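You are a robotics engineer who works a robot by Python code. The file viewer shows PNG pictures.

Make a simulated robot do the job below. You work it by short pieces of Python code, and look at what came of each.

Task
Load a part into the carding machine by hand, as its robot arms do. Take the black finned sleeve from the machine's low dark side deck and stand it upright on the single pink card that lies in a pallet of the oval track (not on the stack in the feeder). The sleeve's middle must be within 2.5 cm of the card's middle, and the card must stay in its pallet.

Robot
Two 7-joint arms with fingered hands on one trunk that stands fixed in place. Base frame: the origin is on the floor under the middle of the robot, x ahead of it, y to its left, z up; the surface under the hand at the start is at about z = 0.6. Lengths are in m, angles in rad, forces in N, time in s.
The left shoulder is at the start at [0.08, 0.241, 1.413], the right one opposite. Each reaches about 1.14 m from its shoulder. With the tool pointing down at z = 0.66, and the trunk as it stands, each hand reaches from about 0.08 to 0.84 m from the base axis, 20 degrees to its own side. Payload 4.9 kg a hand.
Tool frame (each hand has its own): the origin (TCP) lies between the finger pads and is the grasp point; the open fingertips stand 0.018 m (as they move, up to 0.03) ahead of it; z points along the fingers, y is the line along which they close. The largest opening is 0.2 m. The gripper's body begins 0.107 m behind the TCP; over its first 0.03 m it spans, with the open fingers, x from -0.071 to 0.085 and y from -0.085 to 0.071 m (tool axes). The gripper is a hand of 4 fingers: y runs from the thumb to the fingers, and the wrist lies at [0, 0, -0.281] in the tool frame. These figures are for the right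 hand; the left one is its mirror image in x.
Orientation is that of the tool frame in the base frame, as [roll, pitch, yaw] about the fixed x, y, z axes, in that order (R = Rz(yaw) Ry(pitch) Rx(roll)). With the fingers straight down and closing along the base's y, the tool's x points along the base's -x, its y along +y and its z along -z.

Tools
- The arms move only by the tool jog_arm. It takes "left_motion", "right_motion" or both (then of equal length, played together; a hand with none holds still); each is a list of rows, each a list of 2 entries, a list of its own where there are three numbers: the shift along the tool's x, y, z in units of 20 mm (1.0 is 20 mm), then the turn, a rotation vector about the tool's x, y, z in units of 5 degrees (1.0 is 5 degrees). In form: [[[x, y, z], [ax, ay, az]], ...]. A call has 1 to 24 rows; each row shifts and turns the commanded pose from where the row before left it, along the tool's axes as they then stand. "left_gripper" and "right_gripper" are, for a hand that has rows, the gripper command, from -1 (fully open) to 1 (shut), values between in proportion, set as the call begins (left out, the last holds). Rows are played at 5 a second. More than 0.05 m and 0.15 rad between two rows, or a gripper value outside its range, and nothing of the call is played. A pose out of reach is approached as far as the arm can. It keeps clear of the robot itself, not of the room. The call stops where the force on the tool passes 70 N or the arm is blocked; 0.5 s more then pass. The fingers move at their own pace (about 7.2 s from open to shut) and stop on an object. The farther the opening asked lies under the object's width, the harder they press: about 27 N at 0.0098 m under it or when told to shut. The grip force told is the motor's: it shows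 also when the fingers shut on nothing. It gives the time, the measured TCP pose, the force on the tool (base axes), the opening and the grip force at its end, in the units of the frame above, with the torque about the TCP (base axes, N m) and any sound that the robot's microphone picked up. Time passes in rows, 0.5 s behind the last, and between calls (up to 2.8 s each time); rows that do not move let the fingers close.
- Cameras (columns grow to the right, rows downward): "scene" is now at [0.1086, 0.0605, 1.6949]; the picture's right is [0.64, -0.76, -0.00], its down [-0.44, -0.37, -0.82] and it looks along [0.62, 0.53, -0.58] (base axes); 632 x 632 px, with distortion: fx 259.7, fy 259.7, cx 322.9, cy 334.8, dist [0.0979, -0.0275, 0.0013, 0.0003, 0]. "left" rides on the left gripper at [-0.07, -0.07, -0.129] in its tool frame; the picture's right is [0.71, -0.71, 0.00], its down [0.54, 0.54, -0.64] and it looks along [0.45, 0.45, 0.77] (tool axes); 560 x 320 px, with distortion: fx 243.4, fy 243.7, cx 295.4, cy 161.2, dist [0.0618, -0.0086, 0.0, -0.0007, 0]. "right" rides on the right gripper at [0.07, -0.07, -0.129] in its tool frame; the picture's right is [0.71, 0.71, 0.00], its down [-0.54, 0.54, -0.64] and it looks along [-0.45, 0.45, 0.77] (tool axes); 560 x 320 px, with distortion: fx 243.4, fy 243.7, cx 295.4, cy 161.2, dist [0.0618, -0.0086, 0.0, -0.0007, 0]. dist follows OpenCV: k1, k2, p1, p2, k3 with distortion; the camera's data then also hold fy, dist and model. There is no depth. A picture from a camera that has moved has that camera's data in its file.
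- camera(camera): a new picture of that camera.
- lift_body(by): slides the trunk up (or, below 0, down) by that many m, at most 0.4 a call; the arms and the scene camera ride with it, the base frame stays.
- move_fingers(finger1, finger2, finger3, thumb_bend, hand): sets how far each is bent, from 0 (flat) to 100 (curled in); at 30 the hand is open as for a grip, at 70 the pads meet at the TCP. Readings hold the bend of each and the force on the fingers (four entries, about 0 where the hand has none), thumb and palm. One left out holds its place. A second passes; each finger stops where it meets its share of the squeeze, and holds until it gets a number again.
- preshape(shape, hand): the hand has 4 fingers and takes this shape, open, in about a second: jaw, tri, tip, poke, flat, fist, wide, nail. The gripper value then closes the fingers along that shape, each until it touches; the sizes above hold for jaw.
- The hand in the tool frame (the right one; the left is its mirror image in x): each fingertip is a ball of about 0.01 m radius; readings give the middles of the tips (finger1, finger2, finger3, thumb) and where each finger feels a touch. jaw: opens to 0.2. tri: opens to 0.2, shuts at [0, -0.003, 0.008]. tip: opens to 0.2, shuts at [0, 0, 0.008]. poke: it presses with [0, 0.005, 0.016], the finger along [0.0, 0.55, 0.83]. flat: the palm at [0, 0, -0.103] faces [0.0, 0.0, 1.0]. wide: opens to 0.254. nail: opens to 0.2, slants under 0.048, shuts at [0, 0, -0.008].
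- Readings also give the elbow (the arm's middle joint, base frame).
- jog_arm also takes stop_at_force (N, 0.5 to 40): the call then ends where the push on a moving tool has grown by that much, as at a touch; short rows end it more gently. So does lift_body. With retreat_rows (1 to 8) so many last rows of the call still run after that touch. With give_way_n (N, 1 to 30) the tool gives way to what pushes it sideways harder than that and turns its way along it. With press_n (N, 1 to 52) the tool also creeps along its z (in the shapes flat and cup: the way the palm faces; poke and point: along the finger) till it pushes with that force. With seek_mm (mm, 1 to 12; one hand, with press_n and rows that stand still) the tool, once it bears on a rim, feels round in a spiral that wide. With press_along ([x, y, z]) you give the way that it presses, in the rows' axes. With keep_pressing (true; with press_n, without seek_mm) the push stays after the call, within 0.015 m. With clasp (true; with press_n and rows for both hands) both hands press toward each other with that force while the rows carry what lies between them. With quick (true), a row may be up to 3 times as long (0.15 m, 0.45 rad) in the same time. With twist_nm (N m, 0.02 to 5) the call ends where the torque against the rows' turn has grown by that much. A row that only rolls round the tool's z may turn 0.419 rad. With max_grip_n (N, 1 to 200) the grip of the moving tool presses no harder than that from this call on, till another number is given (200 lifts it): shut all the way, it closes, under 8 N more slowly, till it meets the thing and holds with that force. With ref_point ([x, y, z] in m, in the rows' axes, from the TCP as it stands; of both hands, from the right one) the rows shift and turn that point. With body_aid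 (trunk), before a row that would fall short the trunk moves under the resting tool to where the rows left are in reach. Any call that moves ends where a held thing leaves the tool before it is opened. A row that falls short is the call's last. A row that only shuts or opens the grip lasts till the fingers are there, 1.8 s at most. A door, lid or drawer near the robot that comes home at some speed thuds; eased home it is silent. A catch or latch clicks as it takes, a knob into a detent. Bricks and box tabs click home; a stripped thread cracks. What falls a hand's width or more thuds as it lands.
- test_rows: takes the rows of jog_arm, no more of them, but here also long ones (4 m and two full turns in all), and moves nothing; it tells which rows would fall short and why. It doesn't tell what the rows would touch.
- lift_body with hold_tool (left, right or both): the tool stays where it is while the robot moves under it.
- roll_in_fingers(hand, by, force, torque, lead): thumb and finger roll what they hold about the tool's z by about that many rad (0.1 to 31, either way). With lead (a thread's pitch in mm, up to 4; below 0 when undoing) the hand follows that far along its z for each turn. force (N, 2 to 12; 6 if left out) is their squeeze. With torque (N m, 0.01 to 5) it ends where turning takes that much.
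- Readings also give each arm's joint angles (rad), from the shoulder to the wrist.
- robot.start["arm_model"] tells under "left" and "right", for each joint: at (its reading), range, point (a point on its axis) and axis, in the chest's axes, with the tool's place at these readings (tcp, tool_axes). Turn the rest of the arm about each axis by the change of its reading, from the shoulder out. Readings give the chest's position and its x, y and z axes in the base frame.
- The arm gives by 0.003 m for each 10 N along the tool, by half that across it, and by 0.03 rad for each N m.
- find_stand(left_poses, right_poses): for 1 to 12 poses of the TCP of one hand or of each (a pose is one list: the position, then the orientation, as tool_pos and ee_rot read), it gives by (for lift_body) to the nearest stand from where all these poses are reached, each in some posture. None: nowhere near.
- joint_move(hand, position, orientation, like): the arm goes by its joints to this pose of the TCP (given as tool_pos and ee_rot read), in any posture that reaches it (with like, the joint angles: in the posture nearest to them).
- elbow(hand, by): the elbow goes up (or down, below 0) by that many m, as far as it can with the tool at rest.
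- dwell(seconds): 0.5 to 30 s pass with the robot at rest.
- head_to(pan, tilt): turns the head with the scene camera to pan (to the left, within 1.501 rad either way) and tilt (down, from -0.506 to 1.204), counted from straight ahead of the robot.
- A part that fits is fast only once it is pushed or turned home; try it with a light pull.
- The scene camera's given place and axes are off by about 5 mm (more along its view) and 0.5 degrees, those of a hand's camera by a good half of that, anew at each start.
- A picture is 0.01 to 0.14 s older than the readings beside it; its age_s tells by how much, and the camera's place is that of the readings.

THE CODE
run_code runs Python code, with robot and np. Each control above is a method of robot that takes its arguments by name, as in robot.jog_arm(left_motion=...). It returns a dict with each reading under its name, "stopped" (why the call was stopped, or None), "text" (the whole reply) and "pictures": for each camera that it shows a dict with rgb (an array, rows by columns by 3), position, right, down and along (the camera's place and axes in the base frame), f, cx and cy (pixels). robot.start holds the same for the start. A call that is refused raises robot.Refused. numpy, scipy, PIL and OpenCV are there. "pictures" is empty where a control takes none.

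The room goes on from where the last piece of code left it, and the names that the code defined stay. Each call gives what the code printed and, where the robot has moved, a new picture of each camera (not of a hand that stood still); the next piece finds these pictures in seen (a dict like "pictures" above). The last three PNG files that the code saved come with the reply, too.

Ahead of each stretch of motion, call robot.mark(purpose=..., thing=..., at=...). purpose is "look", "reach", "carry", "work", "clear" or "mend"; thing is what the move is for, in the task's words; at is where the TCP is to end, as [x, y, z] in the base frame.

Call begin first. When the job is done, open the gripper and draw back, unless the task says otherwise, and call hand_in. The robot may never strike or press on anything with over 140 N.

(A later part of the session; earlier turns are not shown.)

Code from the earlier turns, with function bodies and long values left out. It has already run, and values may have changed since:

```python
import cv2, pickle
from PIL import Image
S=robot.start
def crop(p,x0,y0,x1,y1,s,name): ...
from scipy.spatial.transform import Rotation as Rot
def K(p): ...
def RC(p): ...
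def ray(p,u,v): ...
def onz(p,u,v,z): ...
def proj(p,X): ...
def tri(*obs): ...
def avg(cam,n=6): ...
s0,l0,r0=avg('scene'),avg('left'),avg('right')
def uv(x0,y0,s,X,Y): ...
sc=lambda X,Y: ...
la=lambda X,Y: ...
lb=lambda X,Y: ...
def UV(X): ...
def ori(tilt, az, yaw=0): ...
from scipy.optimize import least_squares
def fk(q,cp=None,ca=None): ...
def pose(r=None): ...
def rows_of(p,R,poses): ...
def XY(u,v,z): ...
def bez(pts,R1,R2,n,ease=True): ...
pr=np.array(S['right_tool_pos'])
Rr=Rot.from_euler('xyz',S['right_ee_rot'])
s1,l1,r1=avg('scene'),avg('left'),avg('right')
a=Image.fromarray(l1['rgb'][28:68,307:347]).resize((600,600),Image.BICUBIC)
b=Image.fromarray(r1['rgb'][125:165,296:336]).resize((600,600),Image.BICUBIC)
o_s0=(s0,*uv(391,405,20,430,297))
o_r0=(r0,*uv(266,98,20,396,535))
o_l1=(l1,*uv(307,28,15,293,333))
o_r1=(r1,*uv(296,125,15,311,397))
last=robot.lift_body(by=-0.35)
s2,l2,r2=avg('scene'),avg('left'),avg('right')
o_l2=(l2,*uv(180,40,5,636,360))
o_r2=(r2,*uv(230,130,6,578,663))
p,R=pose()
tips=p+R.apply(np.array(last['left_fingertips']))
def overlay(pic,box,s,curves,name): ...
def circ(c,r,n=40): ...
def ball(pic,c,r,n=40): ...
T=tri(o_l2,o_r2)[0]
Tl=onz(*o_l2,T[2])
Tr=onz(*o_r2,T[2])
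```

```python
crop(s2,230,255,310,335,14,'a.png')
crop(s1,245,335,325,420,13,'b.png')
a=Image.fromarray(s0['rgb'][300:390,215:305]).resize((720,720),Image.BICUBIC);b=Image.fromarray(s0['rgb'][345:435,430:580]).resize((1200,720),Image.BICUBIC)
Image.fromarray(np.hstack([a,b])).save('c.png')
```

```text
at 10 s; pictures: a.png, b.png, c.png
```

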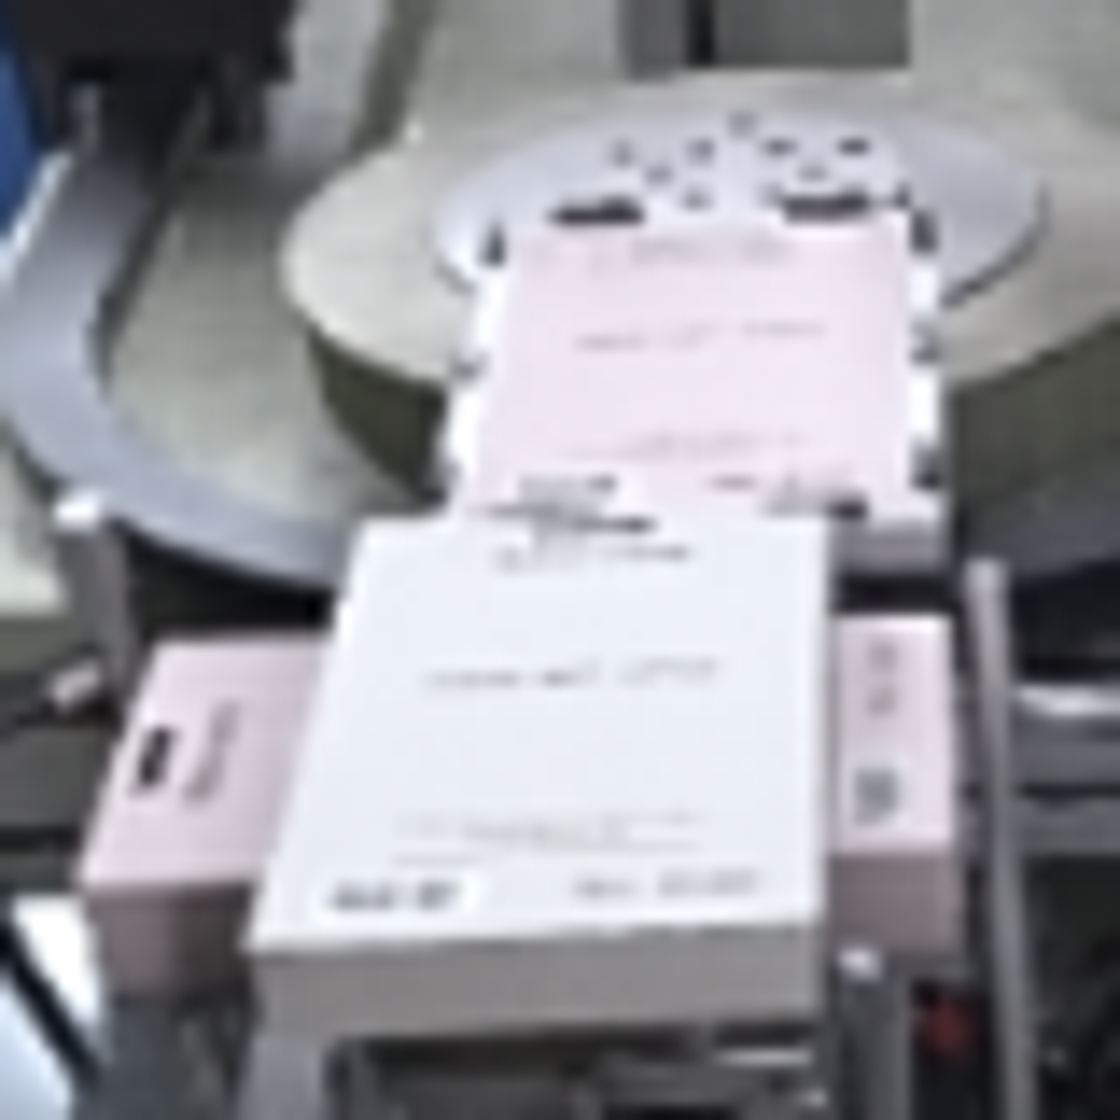

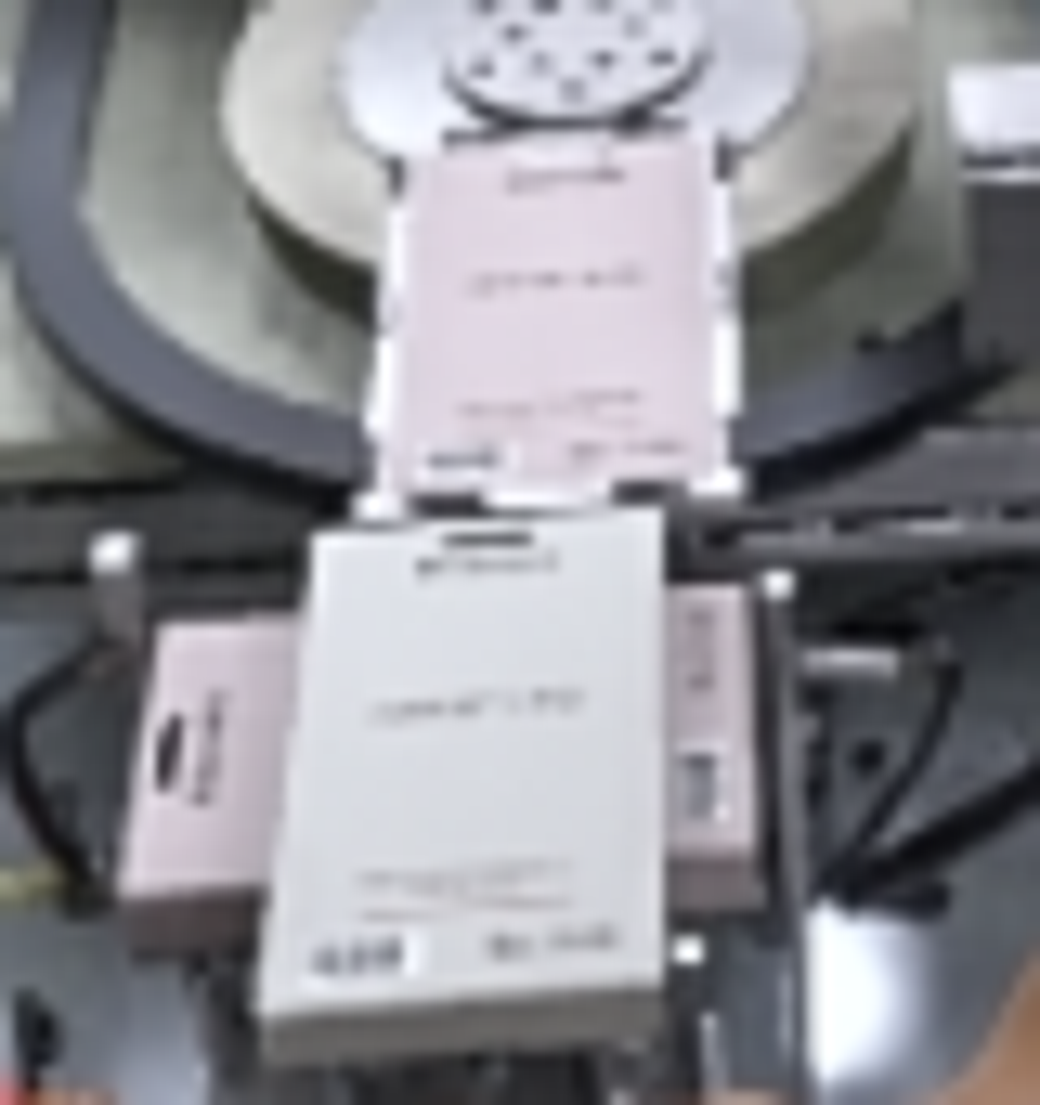

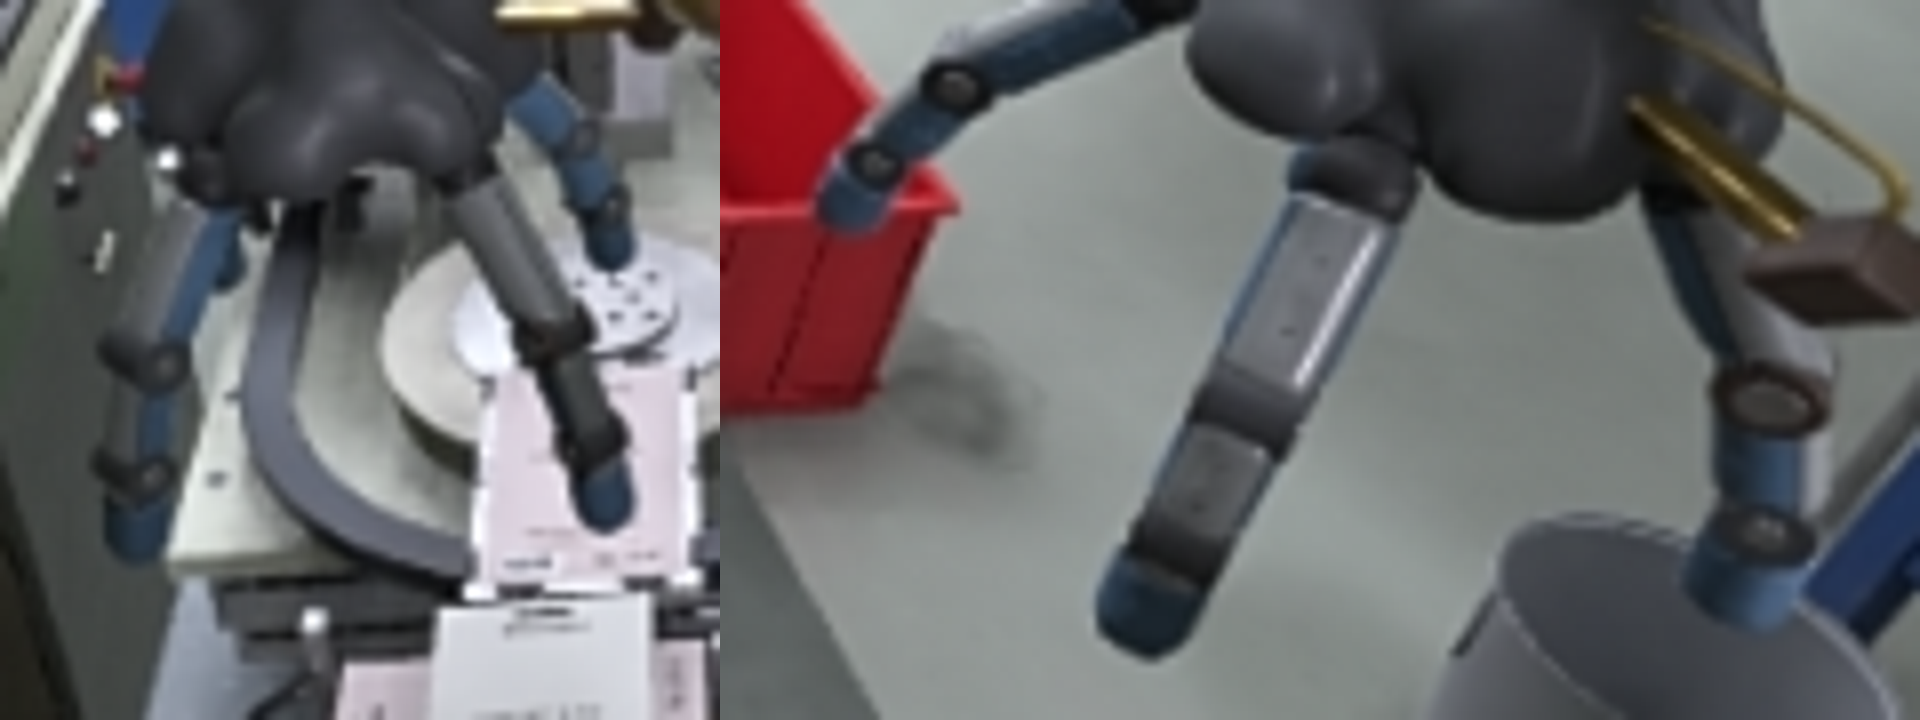

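```python
for pp,n in ((s0,0),(s1,0),(s2,0),(l0,1),(l1,1),(l2,1),(r0,2),(r1,2),(r2,2)): pp['id']=n
A2=lambda X,Y:(s2,*uv(230,255,14,X,Y)); A1=lambda X,Y:(s1,*uv(245,335,13,X,Y))
pts={'top':[o_s0,o_r0,o_l1,o_r1,o_l2,o_r2],
 'pbar':[A1(465,460),A2(567,487),(l0,*la(593,160))],
 'wslot':[A1(488,540),A2(595,527),(l0,*la(818,118))],
 'wbar':[A1(358,958),A2(396,896),(l0,*lb(772,205))],
 'sslot':[A1(171,751),A2(154,758),(l0,*lb(436,404))],
 'sc2':[A1(119,896),A2(79,889),(l0,*lb(597,430))],
 'sc1':[A1(160,624),A2(161,645),(l0,*lb(276,428))],
 'wc':[A1(258,1019),A2(246,951),(l0,*lb(815,304))],
 'ptext':[A1(556,280),A2(700,336)]}
p0,Rr0=pose(S);tl0=p0+Rr0.apply(np.array(S['left_fingertips']));tr0=pr+Rr.apply(np.array(S['right_fingertips']))
L2=lambda X,Y:(l2,*uv(180,40,5,X,Y))
known=[(tips[0],L2(227,227),1.5),(tips[1],L2(324,712),1.2),(tips[2],L2(825,714),1.2),(tips[3],L2(920,225),1.5),
 (tips[2],(r2,*uv(295,195,14,755,700)),1.2),(tips[3],(r2,*uv(295,195,14,260,762)),1.2),
 (tl0[0],(s0,*uv(215,300,8,612,245)),1.),(tl0[3],(s0,*uv(215,300,8,605,500)),1.),(tl0[2],(s0,*uv(215,300,8,135,530)),1.),
 (tr0[1],(s0,*uv(430,345,8,850-720,203)),1.5),(tr0[0],(s0,*uv(430,345,8,1143-720,615)),1.5)]
def cor(p,e):
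    e=e[6*p['id']:6*p['id']+6];M=RC(p);M2=M@Rot.from_rotvec(e[3:]).as_matrix()
    q=dict(p);q['position']=p['position']+M@e[:3];q['right'],q['down'],q['along']=M2.T;return q
sig=np.r_[[.005,.005,.008],[.009]*3,[.003,.003,.005],[.005]*3,[.003,.003,.005],[.005]*3]
def BA():
    names=list(pts)
    def res(x):
        e=x[:18];r=[e/sig]
        for i,n in enumerate(names):
            for pp,u,v in pts[n]: r.append((proj(cor(pp,e),x[18+3*i:21+3*i])[0]-[u,v])/0.7)
        for X,(pp,u,v),s in known: r.append((proj(cor(pp,e),X)[0]-[u,v])/s)
        return np.concatenate(r)
    x0=np.r_[np.zeros(18),np.concatenate([tri(*pts[n])[0] for n in names])]
    so=least_squares(res,x0,x_scale=0.005);C=np.sqrt(np.diag(np.linalg.inv(so.jac.T@so.jac)))
    print(so.x[:18].reshape(3,6),so.cost,len(so.fun))
    for i,n in enumerate(names): print(n,so.x[18+3*i:21+3*i],C[18+3*i:21+3*i])
    return so.x[:18],{n:so.x[18+3*i:21+3*i] for i,n in enumerate(names)}
E,PT=BA()
T=PT['top']
print('left ray at top z',onz(cor(l2,E),*o_l2[1:],T[2]))
for z in (0.595,0.6,0.605): print(z,((proj(cor(r2,E),circ([T[0],T[1],z],0.012))+.5-[295,195])*14).min(0))
print('r2 top',(proj(cor(r2,E),T)+.5-[295,195])*14)
zc=PT['pbar'][2]
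cc=np.array([onz(cor(s1,E),*uv(265,335,22,*q),zc) for q in [(218,835),(770,808),(755,238),(262,262)]]);print(cc,cc.mean(0),[UV(c) for c in cc])
```

```text
[[ 0.0009 -0.0017  0.0001 -0.0005  0.0049 -0.0008]
 [ 0.0003  0.0015  0.0066 -0.0001  0.0012 -0.0006]
 [ 0.0013  0.002  -0.0014 -0.0036  0.0036  0.0012]] 4.988403223220817 98
top [0.9575 0.2377 0.6807] [0.0008 0.001  0.0023]
pbar [0.5887 0.6781 0.9821] [0.0014 0.0022 0.0037]
wslot [0.5631 0.6389 0.9936] [0.0012 0.0017 0.0032]
wbar [0.4396 0.5524 0.9932] [0.0011 0.0012 0.0023]
sslot [0.4634 0.6636 0.971 ] [0.0012 0.0018 0.0029]
sc2 [0.4225 0.6333 0.9712] [0.0013 0.0016 0.0026]
sc1 [0.4937 0.7055 0.9704] [0.0013 0.0022 0.0033]
wc [0.4114 0.5596 0.9922] [0.0012 0.0012 0.0023]
ptext [0.6648 0.7188 0.9826] [0.0076 0.009  0.0068]
left ray at top z [0.9575 0.2377 0.6807]
0.595 [328.4188 191.9231]
0.6 [330.4585 213.1661]
0.605 [332.5244 234.6741]
r2 top [[437.6068 636.8509]]
[[0.5642 0.6853 0.9821]
 [0.6317 0.6143 0.9821]
 [0.7501 0.7336 0.9821]
 [0.6808 0.8046 0.9821]] [0.6567 0.7094 0.9821] [array([ 0.8835, -0.0856,  0.9821]), array([0.8811, 0.0123, 0.9821]), array([1.0491, 0.0117, 0.9821]), array([ 1.0503, -0.0876,  0.9821])]
at 10 s; pictures: none, as the robot has not moved
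```

```python
G=ori(8,0)
gp=np.array([T[0],T[1],0.651])-G.apply([0,0,0.008]);print(gp)
p,R=pose()
L=rows_of(p,R,bez([p,gp+[0,0,0.045],gp+[0,0,0.03],gp],R,G,8))
t=robot.test_rows(left_motion=L)['text'];print(t)
if t.startswith('every row'):
    robot.mark(purpose='reach',thing='black finned sleeve',at=gp.tolist())
    last=robot.jog_arm(left_motion=L,left_gripper=0.4);print(last['text'])
    l3,r3=avg('left'),avg('right');l3['id']=1;r3['id']=2
    p,R=pose();tips3=p+R.apply(np.array(last['left_fingertips']));print(tips3,tips3.mean(0))
    overlay(cor(l3,E),(180,60,420,260),5,[ball(l3,t,0.01) for t in tips3]+[circ(T,0.0125),circ(T-[0,0,.01],0.018),circ([T[0],T[1],0.615],0.018),circ([T[0],T[1],0.6],0.0125)],'a.png')
    overlay(cor(r3,E),(295,195,365,260),14,[ball(r3,t,0.01) for t in tips3]+[circ(T,0.0125),circ([T[0],T[1],0.6],0.0125)],'b.png')
```

```text
[0.9564 0.2377 0.6589]
every row is in reach
left fingertips at the last pose, as now bent (base frame): [[1.011, 0.236, 0.658], [0.957, 0.29, 0.651], [0.903, 0.236, 0.643], [0.957, 0.181, 0.651]]
time: 12.3
left_tool_pos: [0.9557, 0.2367, 0.6583]
left_ee_rot: [3.141, 0.144, 3.141]
left_ft_force: [-0.1, 0.2, -0.3]
left_wrist_torque: [0.0, 0.01, 0.01]
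left_finger_gap: 0.0605
left_finger_force: 0.1
left_shape: jaw
left_bend: [58.0, 58.0, 58.0, 58.0]
left_finger forces: [0.0, 0.0, 0.0, 0.0, 0.0, 0.0]
left_fingertips: [[-0.0399, -0.0001, 0.0073], [-0.0001, 0.0396, 0.0084], [0.0402, 0.0, 0.0087], [0.0004, -0.0393, 0.0081]]
left_joint angles: [-0.326, 1.388, 1.482, 0.667, -1.337, -1.342, 1.222]
left_elbow: [0.5095, 0.1377, 0.9848]
right_tool_pos: [0.7116, -0.1185, 0.8763]
right_ee_rot: [3.141, -0.001, -3.14]
right_ft_force: [0.1, -0.3, -0.2]
right_wrist_torque: [0.0, -0.01, 0.02]
right_finger_gap: 0.2001
right_finger_force: 0.0
right_shape: jaw
right_bend: [30.0, 30.0, 30.0, 30.0]
right_finger forces: [0.1, 0.0, 0.1, 0.0, 0.0, 0.0]
right_fingertips: [[0.1087, -0.0005, 0.0084], [0.0001, 0.1091, 0.0078], [-0.1092, 0.0001, 0.0077], [0.0003, -0.1099, 0.0082]]
right_joint angles: [0.586, 1.607, -1.391, 1.651, 1.618, -1.747, -0.501]
right_elbow: [0.4754, -0.4558, 1.0874]
left joints allow a turn about the tool's z of: [4.189, -1.745]
trunk travel left (down, up): [-0.081, 0.759]
chest position: [0.0065, -0.0009, 1.063]
chest axes: [[1.0, 0.0, -0.0061], [0.0, 1.0, 0.0007], [0.0061, -0.0007, 1.0]]
head pan, tilt: [0.7, 0.613]
[[0.9962 0.2366 0.6568]
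 [0.957  0.2763 0.65  ]
 [0.9172 0.2367 0.6439]
 [0.9564 0.1974 0.6502]] [0.9567 0.2368 0.6502]
at 12 s; pictures: scene, left, a.png, b.png
```

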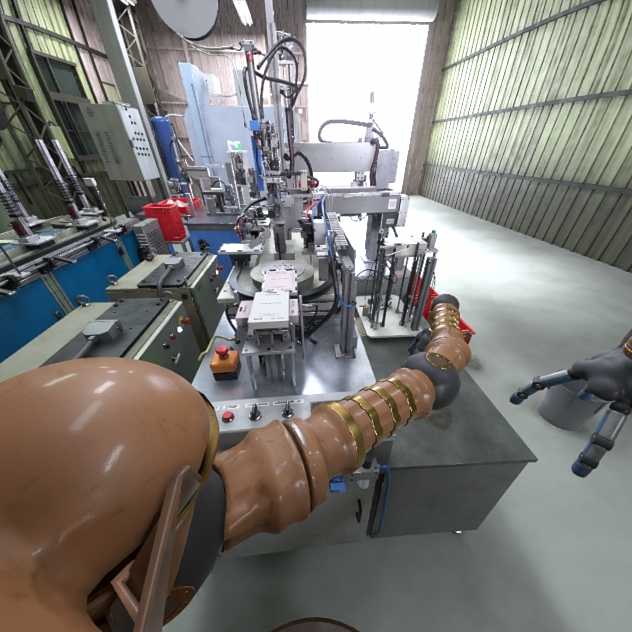

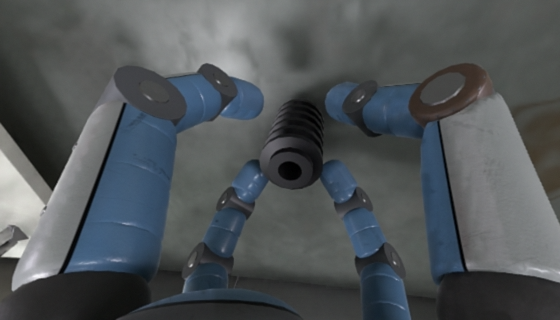

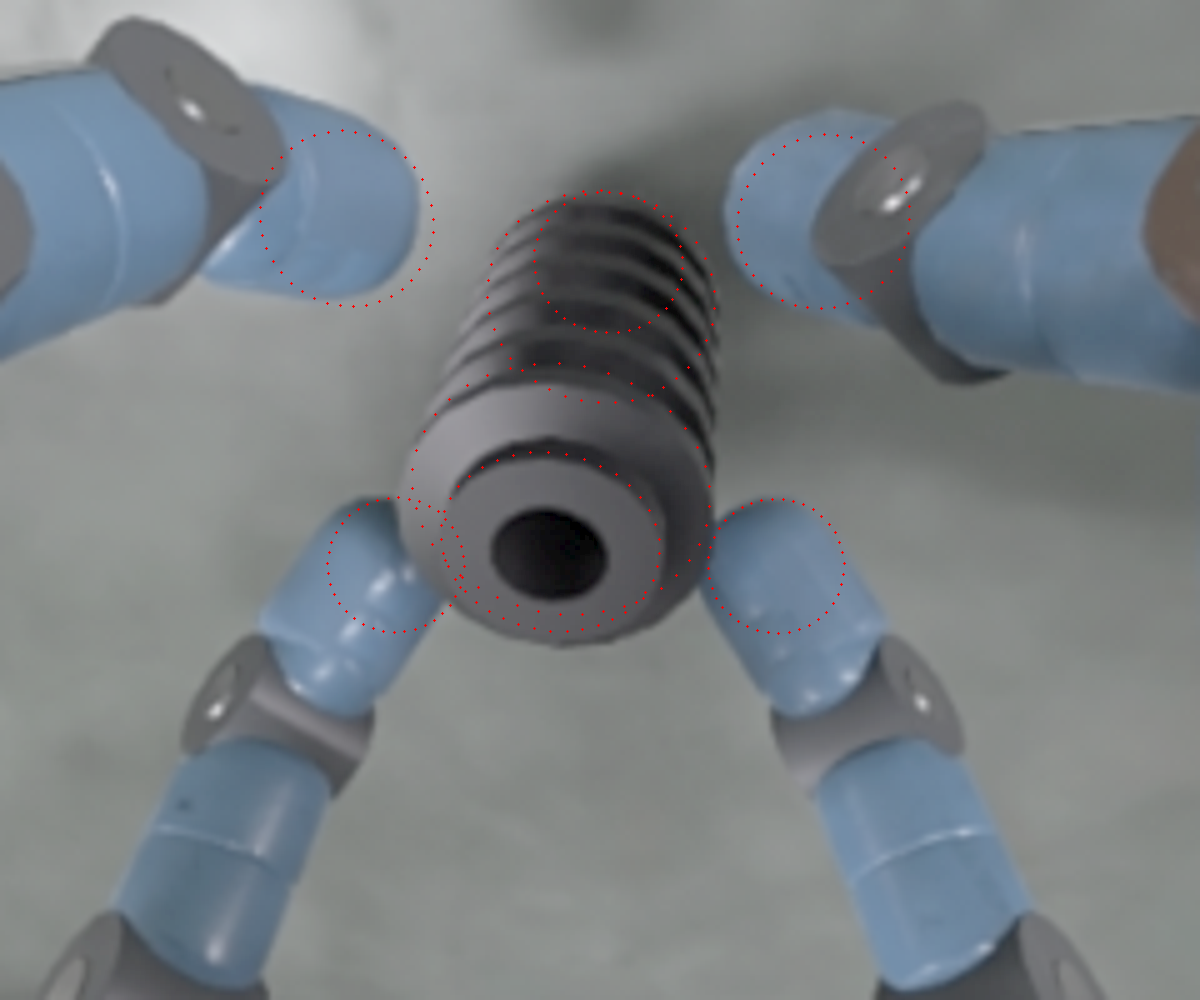

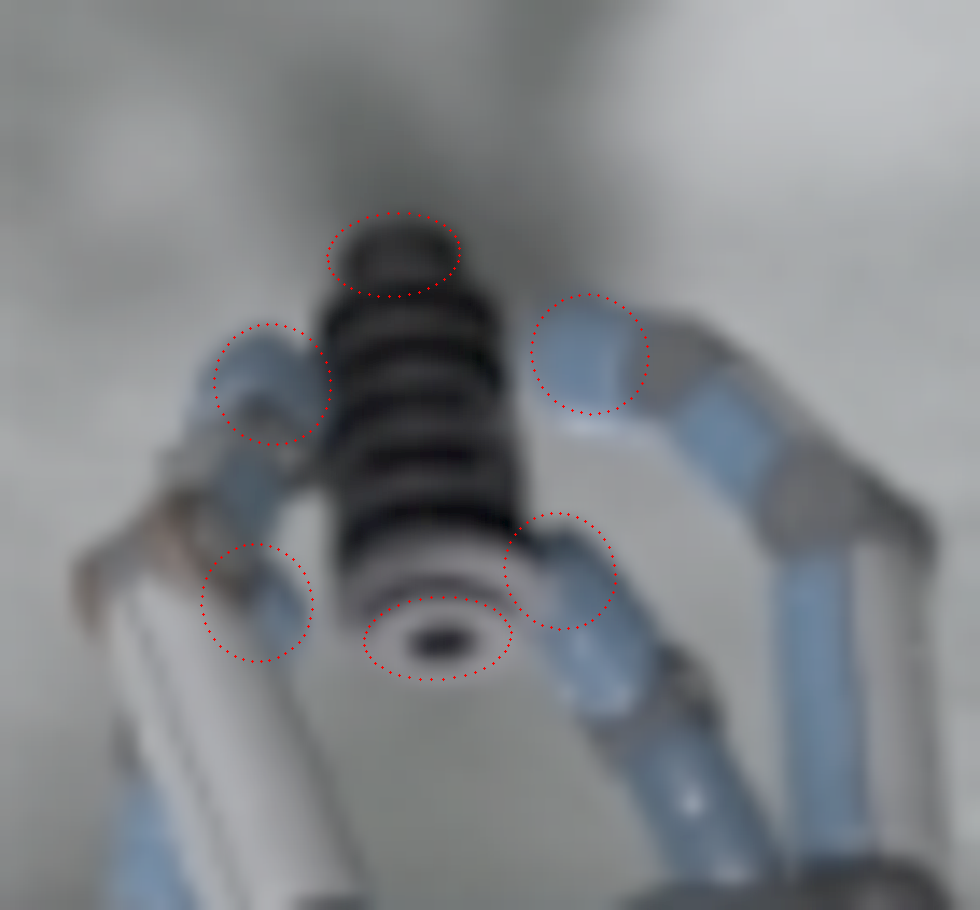

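```python
Z=[[0,0,0],[0,0,0]]
last=robot.jog_arm(left_motion=[Z],left_gripper=1,max_grip_n=12)
def show(r): print(r['stopped']);print('\n'.join(l for l in r['text'].split('\n') if not l.startswith('right')))
show(last)
l4,r4=avg('left'),avg('right');l4['id']=1;r4['id']=2
p,R=pose();tips4=p+R.apply(np.array(last['left_fingertips']));print(tips4,tips4.mean(0))
overlay(cor(l4,E),(180,60,420,260),5,[ball(l4,t,0.01) for t in tips4]+[circ(T,0.0125),circ(T-[0,0,.01],0.018),circ([T[0],T[1],0.615],0.018),circ([T[0],T[1],0.6],0.0125)],'a.png')
overlay(cor(r4,E),(295,195,365,260),14,[ball(r4,t,0.01) for t in tips4]+[circ(T,0.0125),circ([T[0],T[1],0.6],0.0125)],'b.png')
```

```text
None
time: 14.8
left_tool_pos: [0.9562, 0.2365, 0.6587]
left_ee_rot: [3.14, 0.144, 3.141]
left_ft_force: [0.0, 0.8, -0.1]
left_mean force: [0.13, 0.05, 0.22]
left_wrist_torque: [0.02, 0.0, 0.0]
left_finger_gap: 0.0343
left_finger_force: 12.2
left_shape: jaw
left_bend: [64.0, 64.0, 63.0, 63.0]
left_finger forces: [12.0, 10.8, 11.2, 0.0, 10.0, 0.0]
left_fingertips: [[-0.026, -0.0003, 0.0077], [0.0004, 0.0261, 0.0072], [0.0264, -0.0005, 0.0081], [-0.0001, -0.0252, 0.0067]]
left_touch: [[-0.0189, -0.0005, 0.0065], [-0.0012, 0.0196, 0.0081], [0.0188, 0.0008, 0.0091], [0.0013, -0.0179, 0.0069]]
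left_joint angles: [-0.325, 1.389, 1.482, 0.661, -1.339, -1.342, 1.223]
left_elbow: [0.5095, 0.1393, 0.9864]
left joints allow a turn about the tool's z of: [4.189, -1.745]
trunk travel left (down, up): [-0.081, 0.759]
chest position: [0.0066, -0.0008, 1.063]
chest axes: [[1.0, 0.0, -0.0062], [0.0, 1.0, 0.0007], [0.0062, -0.0007, 1.0]]
head pan, tilt: [0.7, 0.613]
[[0.983  0.2362 0.6548]
 [0.9568 0.2626 0.6516]
 [0.9312 0.236  0.6469]
 [0.9573 0.2113 0.652 ]] [0.9571 0.2365 0.6513]
at 15 s; pictures: scene, left, a.png, b.png
```

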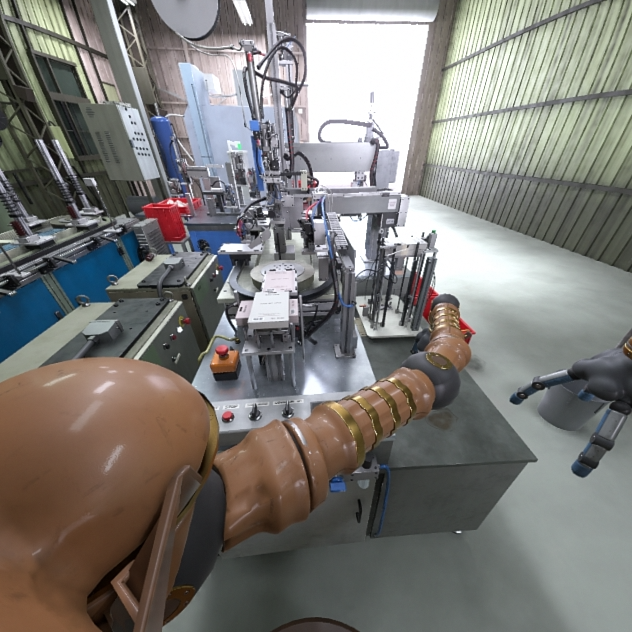

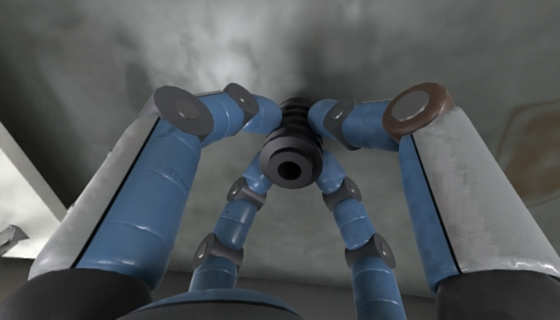

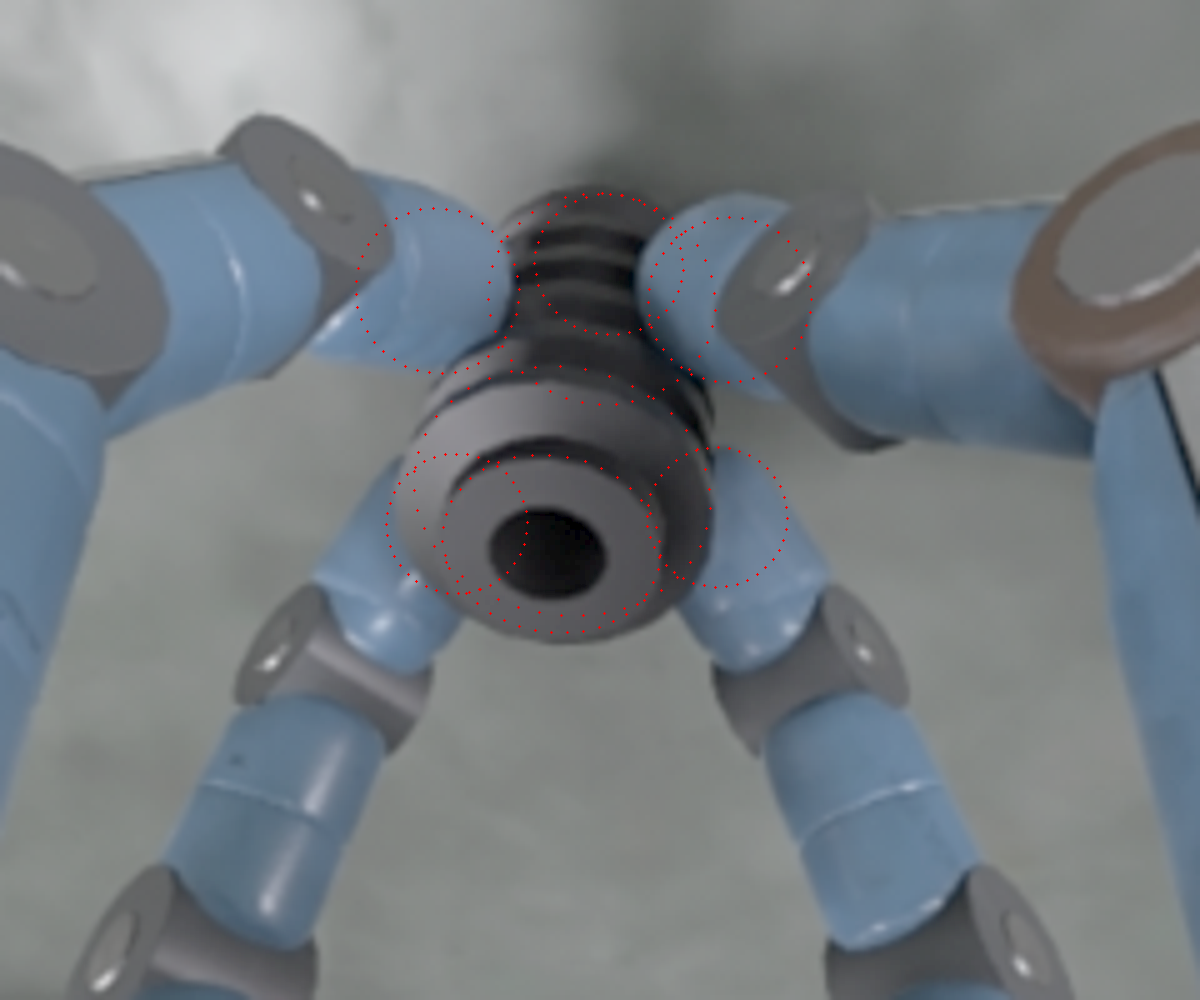

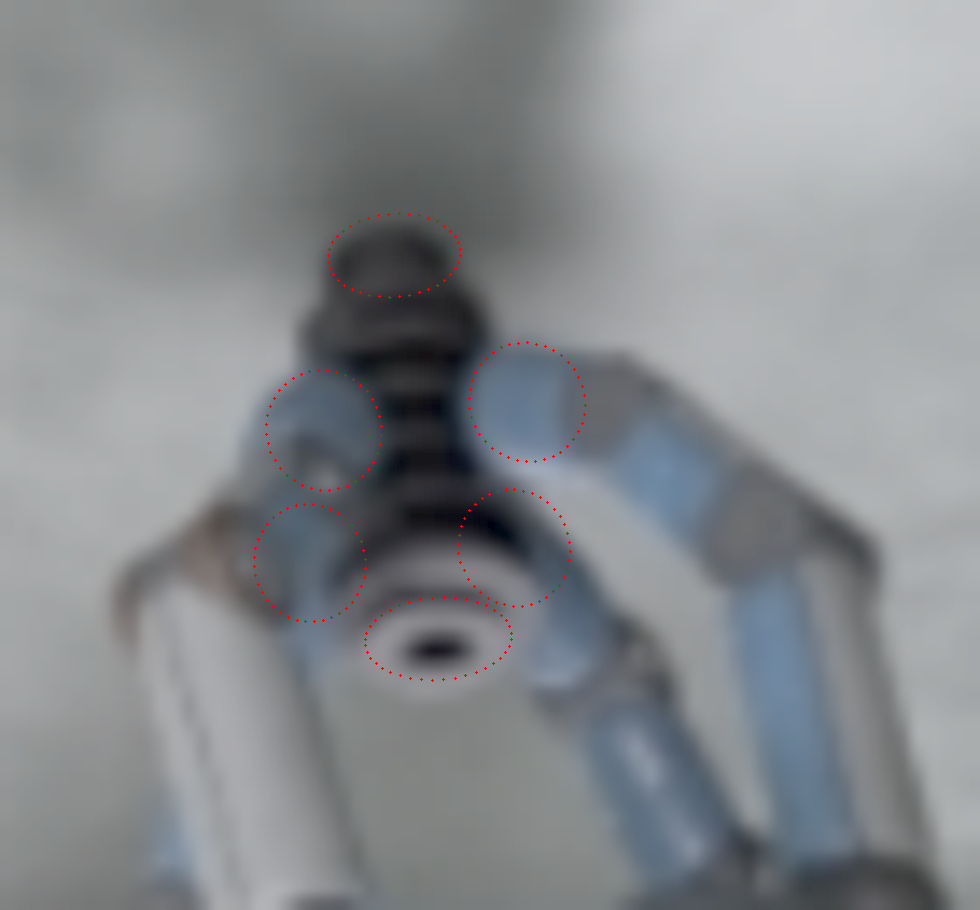

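```python
pg,Rg=pose()
robot.mark(purpose='carry',thing='black finned sleeve',at=[0.956,0.237,1.059])
last=robot.lift_body(by=0.4);show(last)
c1,c2=cor(s1,E),cor(s2,E)
for n,a,b in [('post',(795,700),(897,705)),('chainF',(750,545),(850,575)),('chainB',(695,235),(790,385)),('valve',(625,120),(715,265)),('hose end',(693,645),(790,655)),('block',(645,590),(735,625)),('plate',(828,610),(930,605)),('pinR',(523,840),(602,875)),('pinL',(165,825),(215,848)),('hub',(415,545),(497,700))]:
    X,e=tri((c1,*uv(230,260,7,*a)),(c2,*uv(200,150,6,*b)));print(n,UV(X),e)
l5,r5,s5=avg('left'),avg('right'),avg('scene');l5['id']=1;r5['id']=2;s5['id']=0
p,R=pose();d=p-pg;T5=T+d
overlay(cor(l5,E),(180,60,420,260),5,[circ(T5,0.0125),circ(T5-[0,0,.01],0.018),circ(T5-[0,0,0.0657],0.018)],'a.png')
overlay(cor(r5,E),(295,195,365,260),14,[circ(T5,0.0125),circ(T5-[0,0,0.0807],0.0125)],'b.png')
```

```text
the held thing left the tool; the commanded pose is now the measured one
time: 16.9
left_tool_pos: [0.9579, 0.2364, 0.7648]
left_ee_rot: [3.141, 0.144, 3.141]
left_ft_force: [0.4, 0.8, 0.3]
left_wrist_torque: [-0.02, 0.02, -0.05]
left_finger_gap: 0.0264
left_finger_force: 11.9
left_shape: jaw
left_bend: [72.0, 71.0, 72.0, 65.0]
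left_finger forces: [0.0, 0.0, 0.1, 0.0, 0.0, 0.0]
left_fingertips: [[-0.0092, -0.0011, 0.002], [0.0001, 0.0124, 0.002], [0.0095, -0.0007, 0.0009], [0.0002, -0.0147, 0.0034]]
left_joint angles: [-0.333, 1.405, 1.511, 0.679, -1.368, -1.339, 1.213]
left_elbow: [0.5152, 0.1382, 1.0942]
trunk travel left (down, up): [-0.184, 0.656]
chest position: [0.0093, -0.002, 1.1644]
chest axes: [[1.0, 0.0, -0.0076], [0.0, 1.0, 0.0007], [0.0076, -0.0007, 1.0]]
head pan, tilt: [0.7, 0.613]
stopped: the held thing left the tool; the commanded pose is now the measured one
post [0.8334 0.1751 1.0712] [0.0, 0.0]
chainF [0.9267 0.1637 1.1045] [0.0008, 0.0008]
chainB [1.2606 0.1695 1.129 ] [0.0017, 0.0017]
valve [1.3166 0.1249 1.1912] [0.0009, 0.0009]
hose end [0.8649 0.1258 1.0861] [0.0011, 0.0011]
block [0.9181 0.1041 1.0839] [0.0004, 0.0004]
plate [0.8592 0.1939 1.1095] [0.0009, 0.0009]
pinR [0.8222 0.0297 0.9938] [0.0, 0.0]
pinL [ 0.8374 -0.1568  1.0081] [0.0005, 0.0005]
hub [ 1.1346 -0.0355  0.9676] [0.0001, 0.0001]
at 18 s; pictures: scene, right, left, a.png, b.png
```

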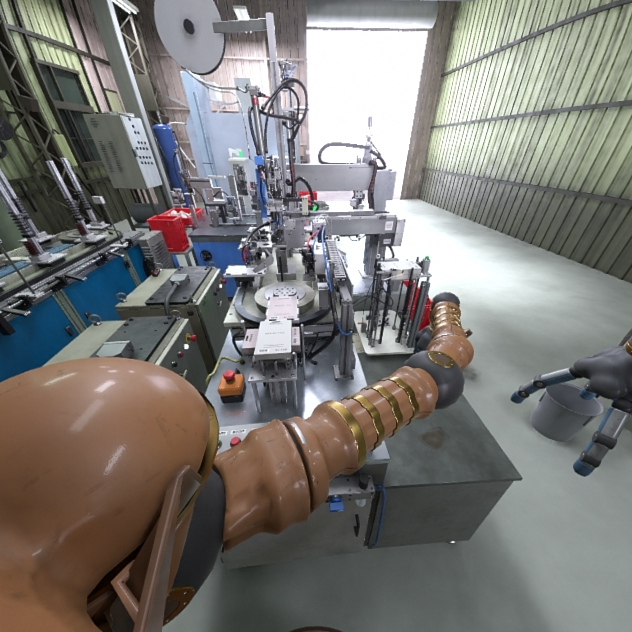

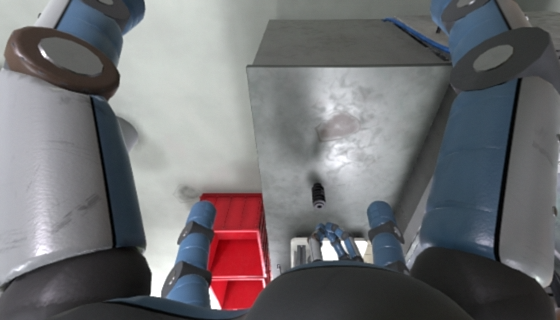

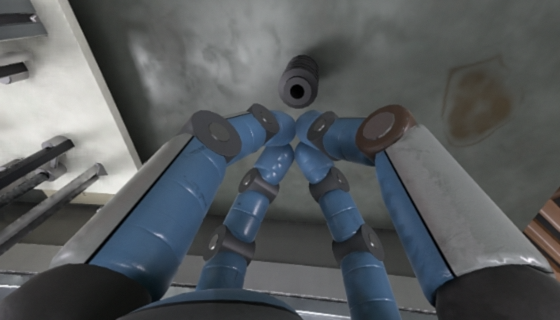

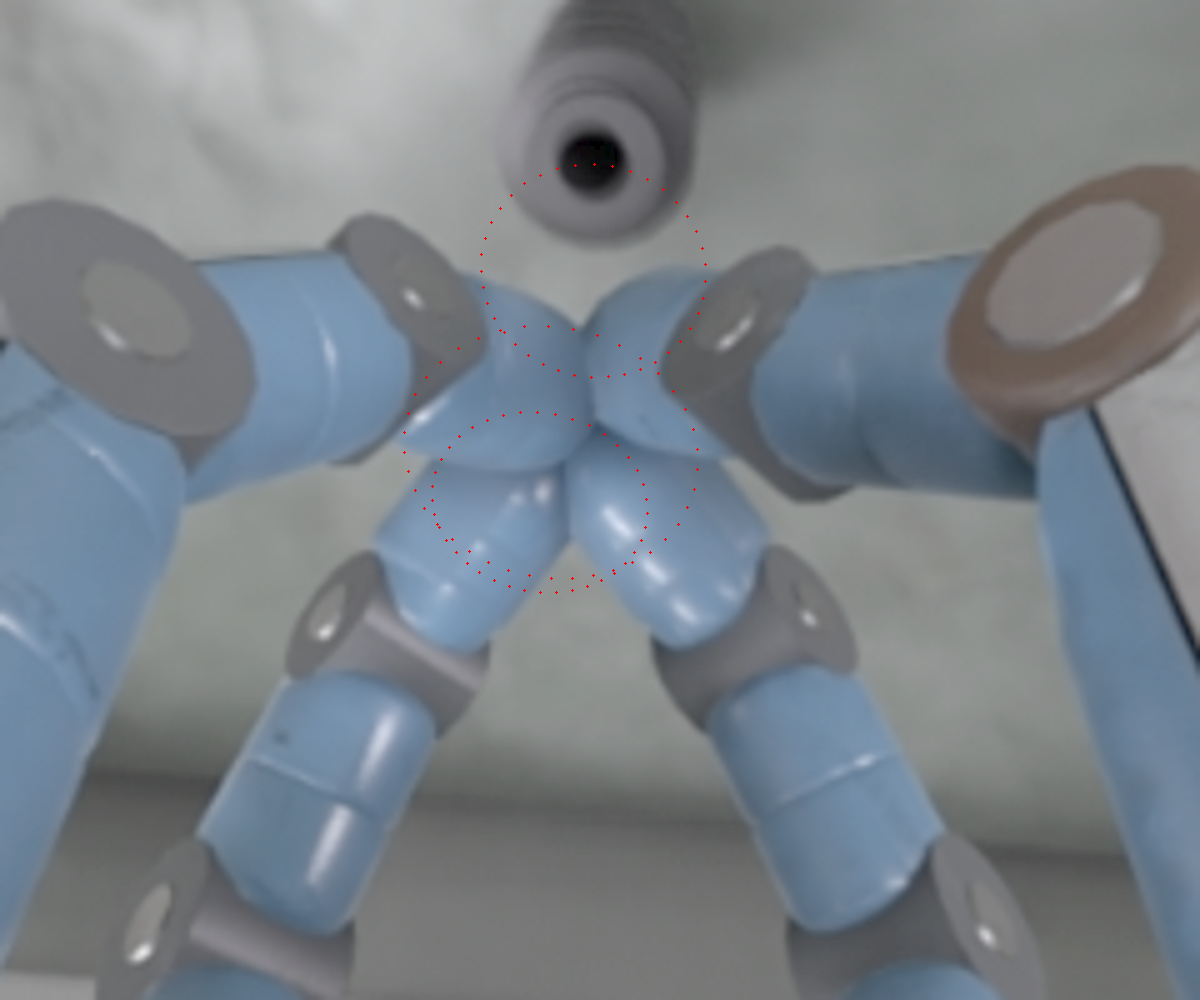

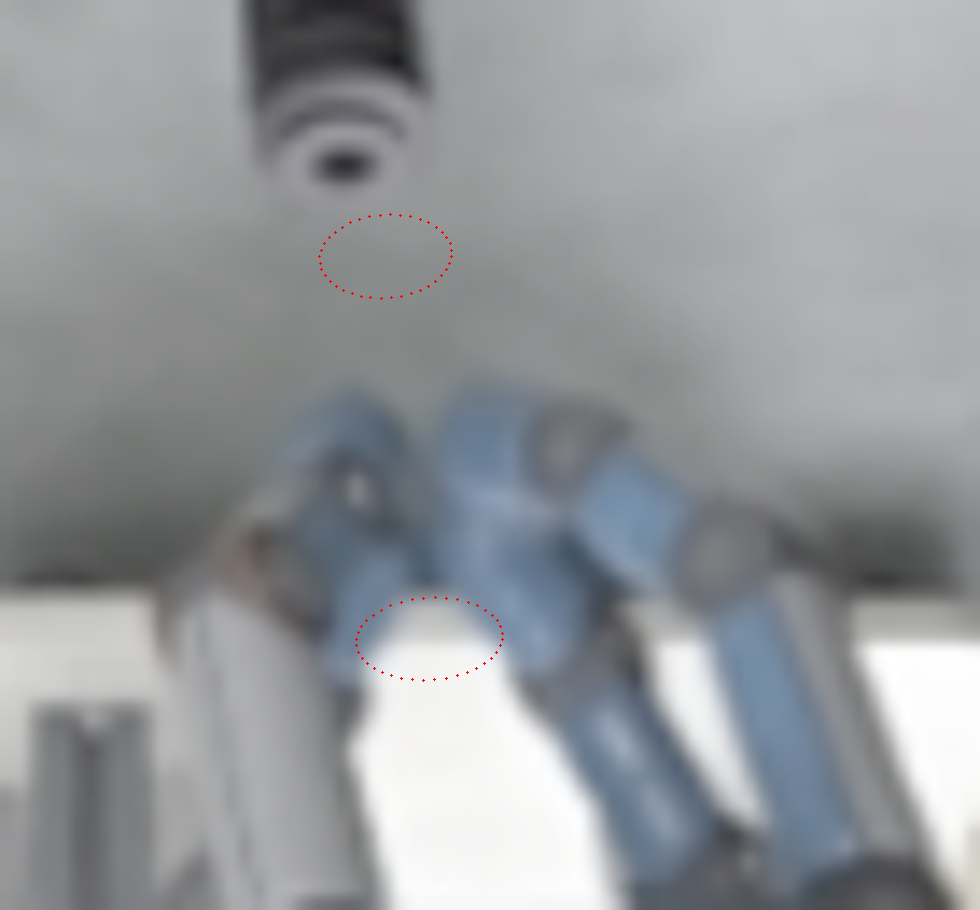

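```python
print(last['text'])
r=robot.camera(camera='left');print(r['text'])
l6,r6=avg('left'),avg('right');l6['id']=1;r6['id']=2
overlay(cor(l6,E),(240,30,360,150),8,[circ(T,0.0125),circ(T-[0,0,.01],0.018),circ(T-[0,0,0.0657],0.018)],'a.png')
overlay(cor(r6,E),(295,170,345,220),18,[circ(T,0.0125),circ(T-[0,0,0.0807],0.0125)],'b.png')
overlay(cor(l3,E),(240,85,345,200),10,[],'c.png')
```

```text
time: 16.9
left_tool_pos: [0.9579, 0.2364, 0.7648]
left_ee_rot: [3.141, 0.144, 3.141]
left_ft_force: [0.4, 0.8, 0.3]
left_wrist_torque: [-0.02, 0.02, -0.05]
left_finger_gap: 0.0264
left_finger_force: 11.9
left_shape: jaw
left_bend: [72.0, 71.0, 72.0, 65.0]
left_finger forces: [0.0, 0.0, 0.1, 0.0, 0.0, 0.0]
left_fingertips: [[-0.0092, -0.0011, 0.002], [0.0001, 0.0124, 0.002], [0.0095, -0.0007, 0.0009], [0.0002, -0.0147, 0.0034]]
left_joint angles: [-0.333, 1.405, 1.511, 0.679, -1.368, -1.339, 1.213]
left_elbow: [0.5152, 0.1382, 1.0942]
right_tool_pos: [0.7135, -0.1189, 0.9834]
right_ee_rot: [-3.139, -0.004, -3.14]
right_ft_force: [0.5, 0.0, -0.4]
right_wrist_torque: [0.03, 0.03, 0.02]
right_finger_gap: 0.2001
right_finger_force: 0.0
right_shape: jaw
right_bend: [30.0, 30.0, 30.0, 30.0]
right_finger forces: [0.0, 0.1, 0.0, 0.0, 0.1, 0.0]
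right_fingertips: [[0.1087, -0.0005, 0.0084], [0.0001, 0.1091, 0.0078], [-0.1092, 0.0001, 0.0077], [0.0003, -0.1099, 0.0082]]
right_joint angles: [0.586, 1.611, -1.379, 1.648, 1.621, -1.758, -0.501]
right_elbow: [0.4744, -0.4554, 1.1904]
trunk travel left (down, up): [-0.184, 0.656]
chest position: [0.0093, -0.002, 1.1644]
chest axes: [[1.0, 0.0, -0.0076], [0.0, 1.0, 0.0007], [0.0076, -0.0007, 1.0]]
head pan, tilt: [0.7, 0.613]
stopped: the held thing left the tool; the commanded pose is now the measured one
taken
at 18 s; pictures: a.png, b.png, c.png
```

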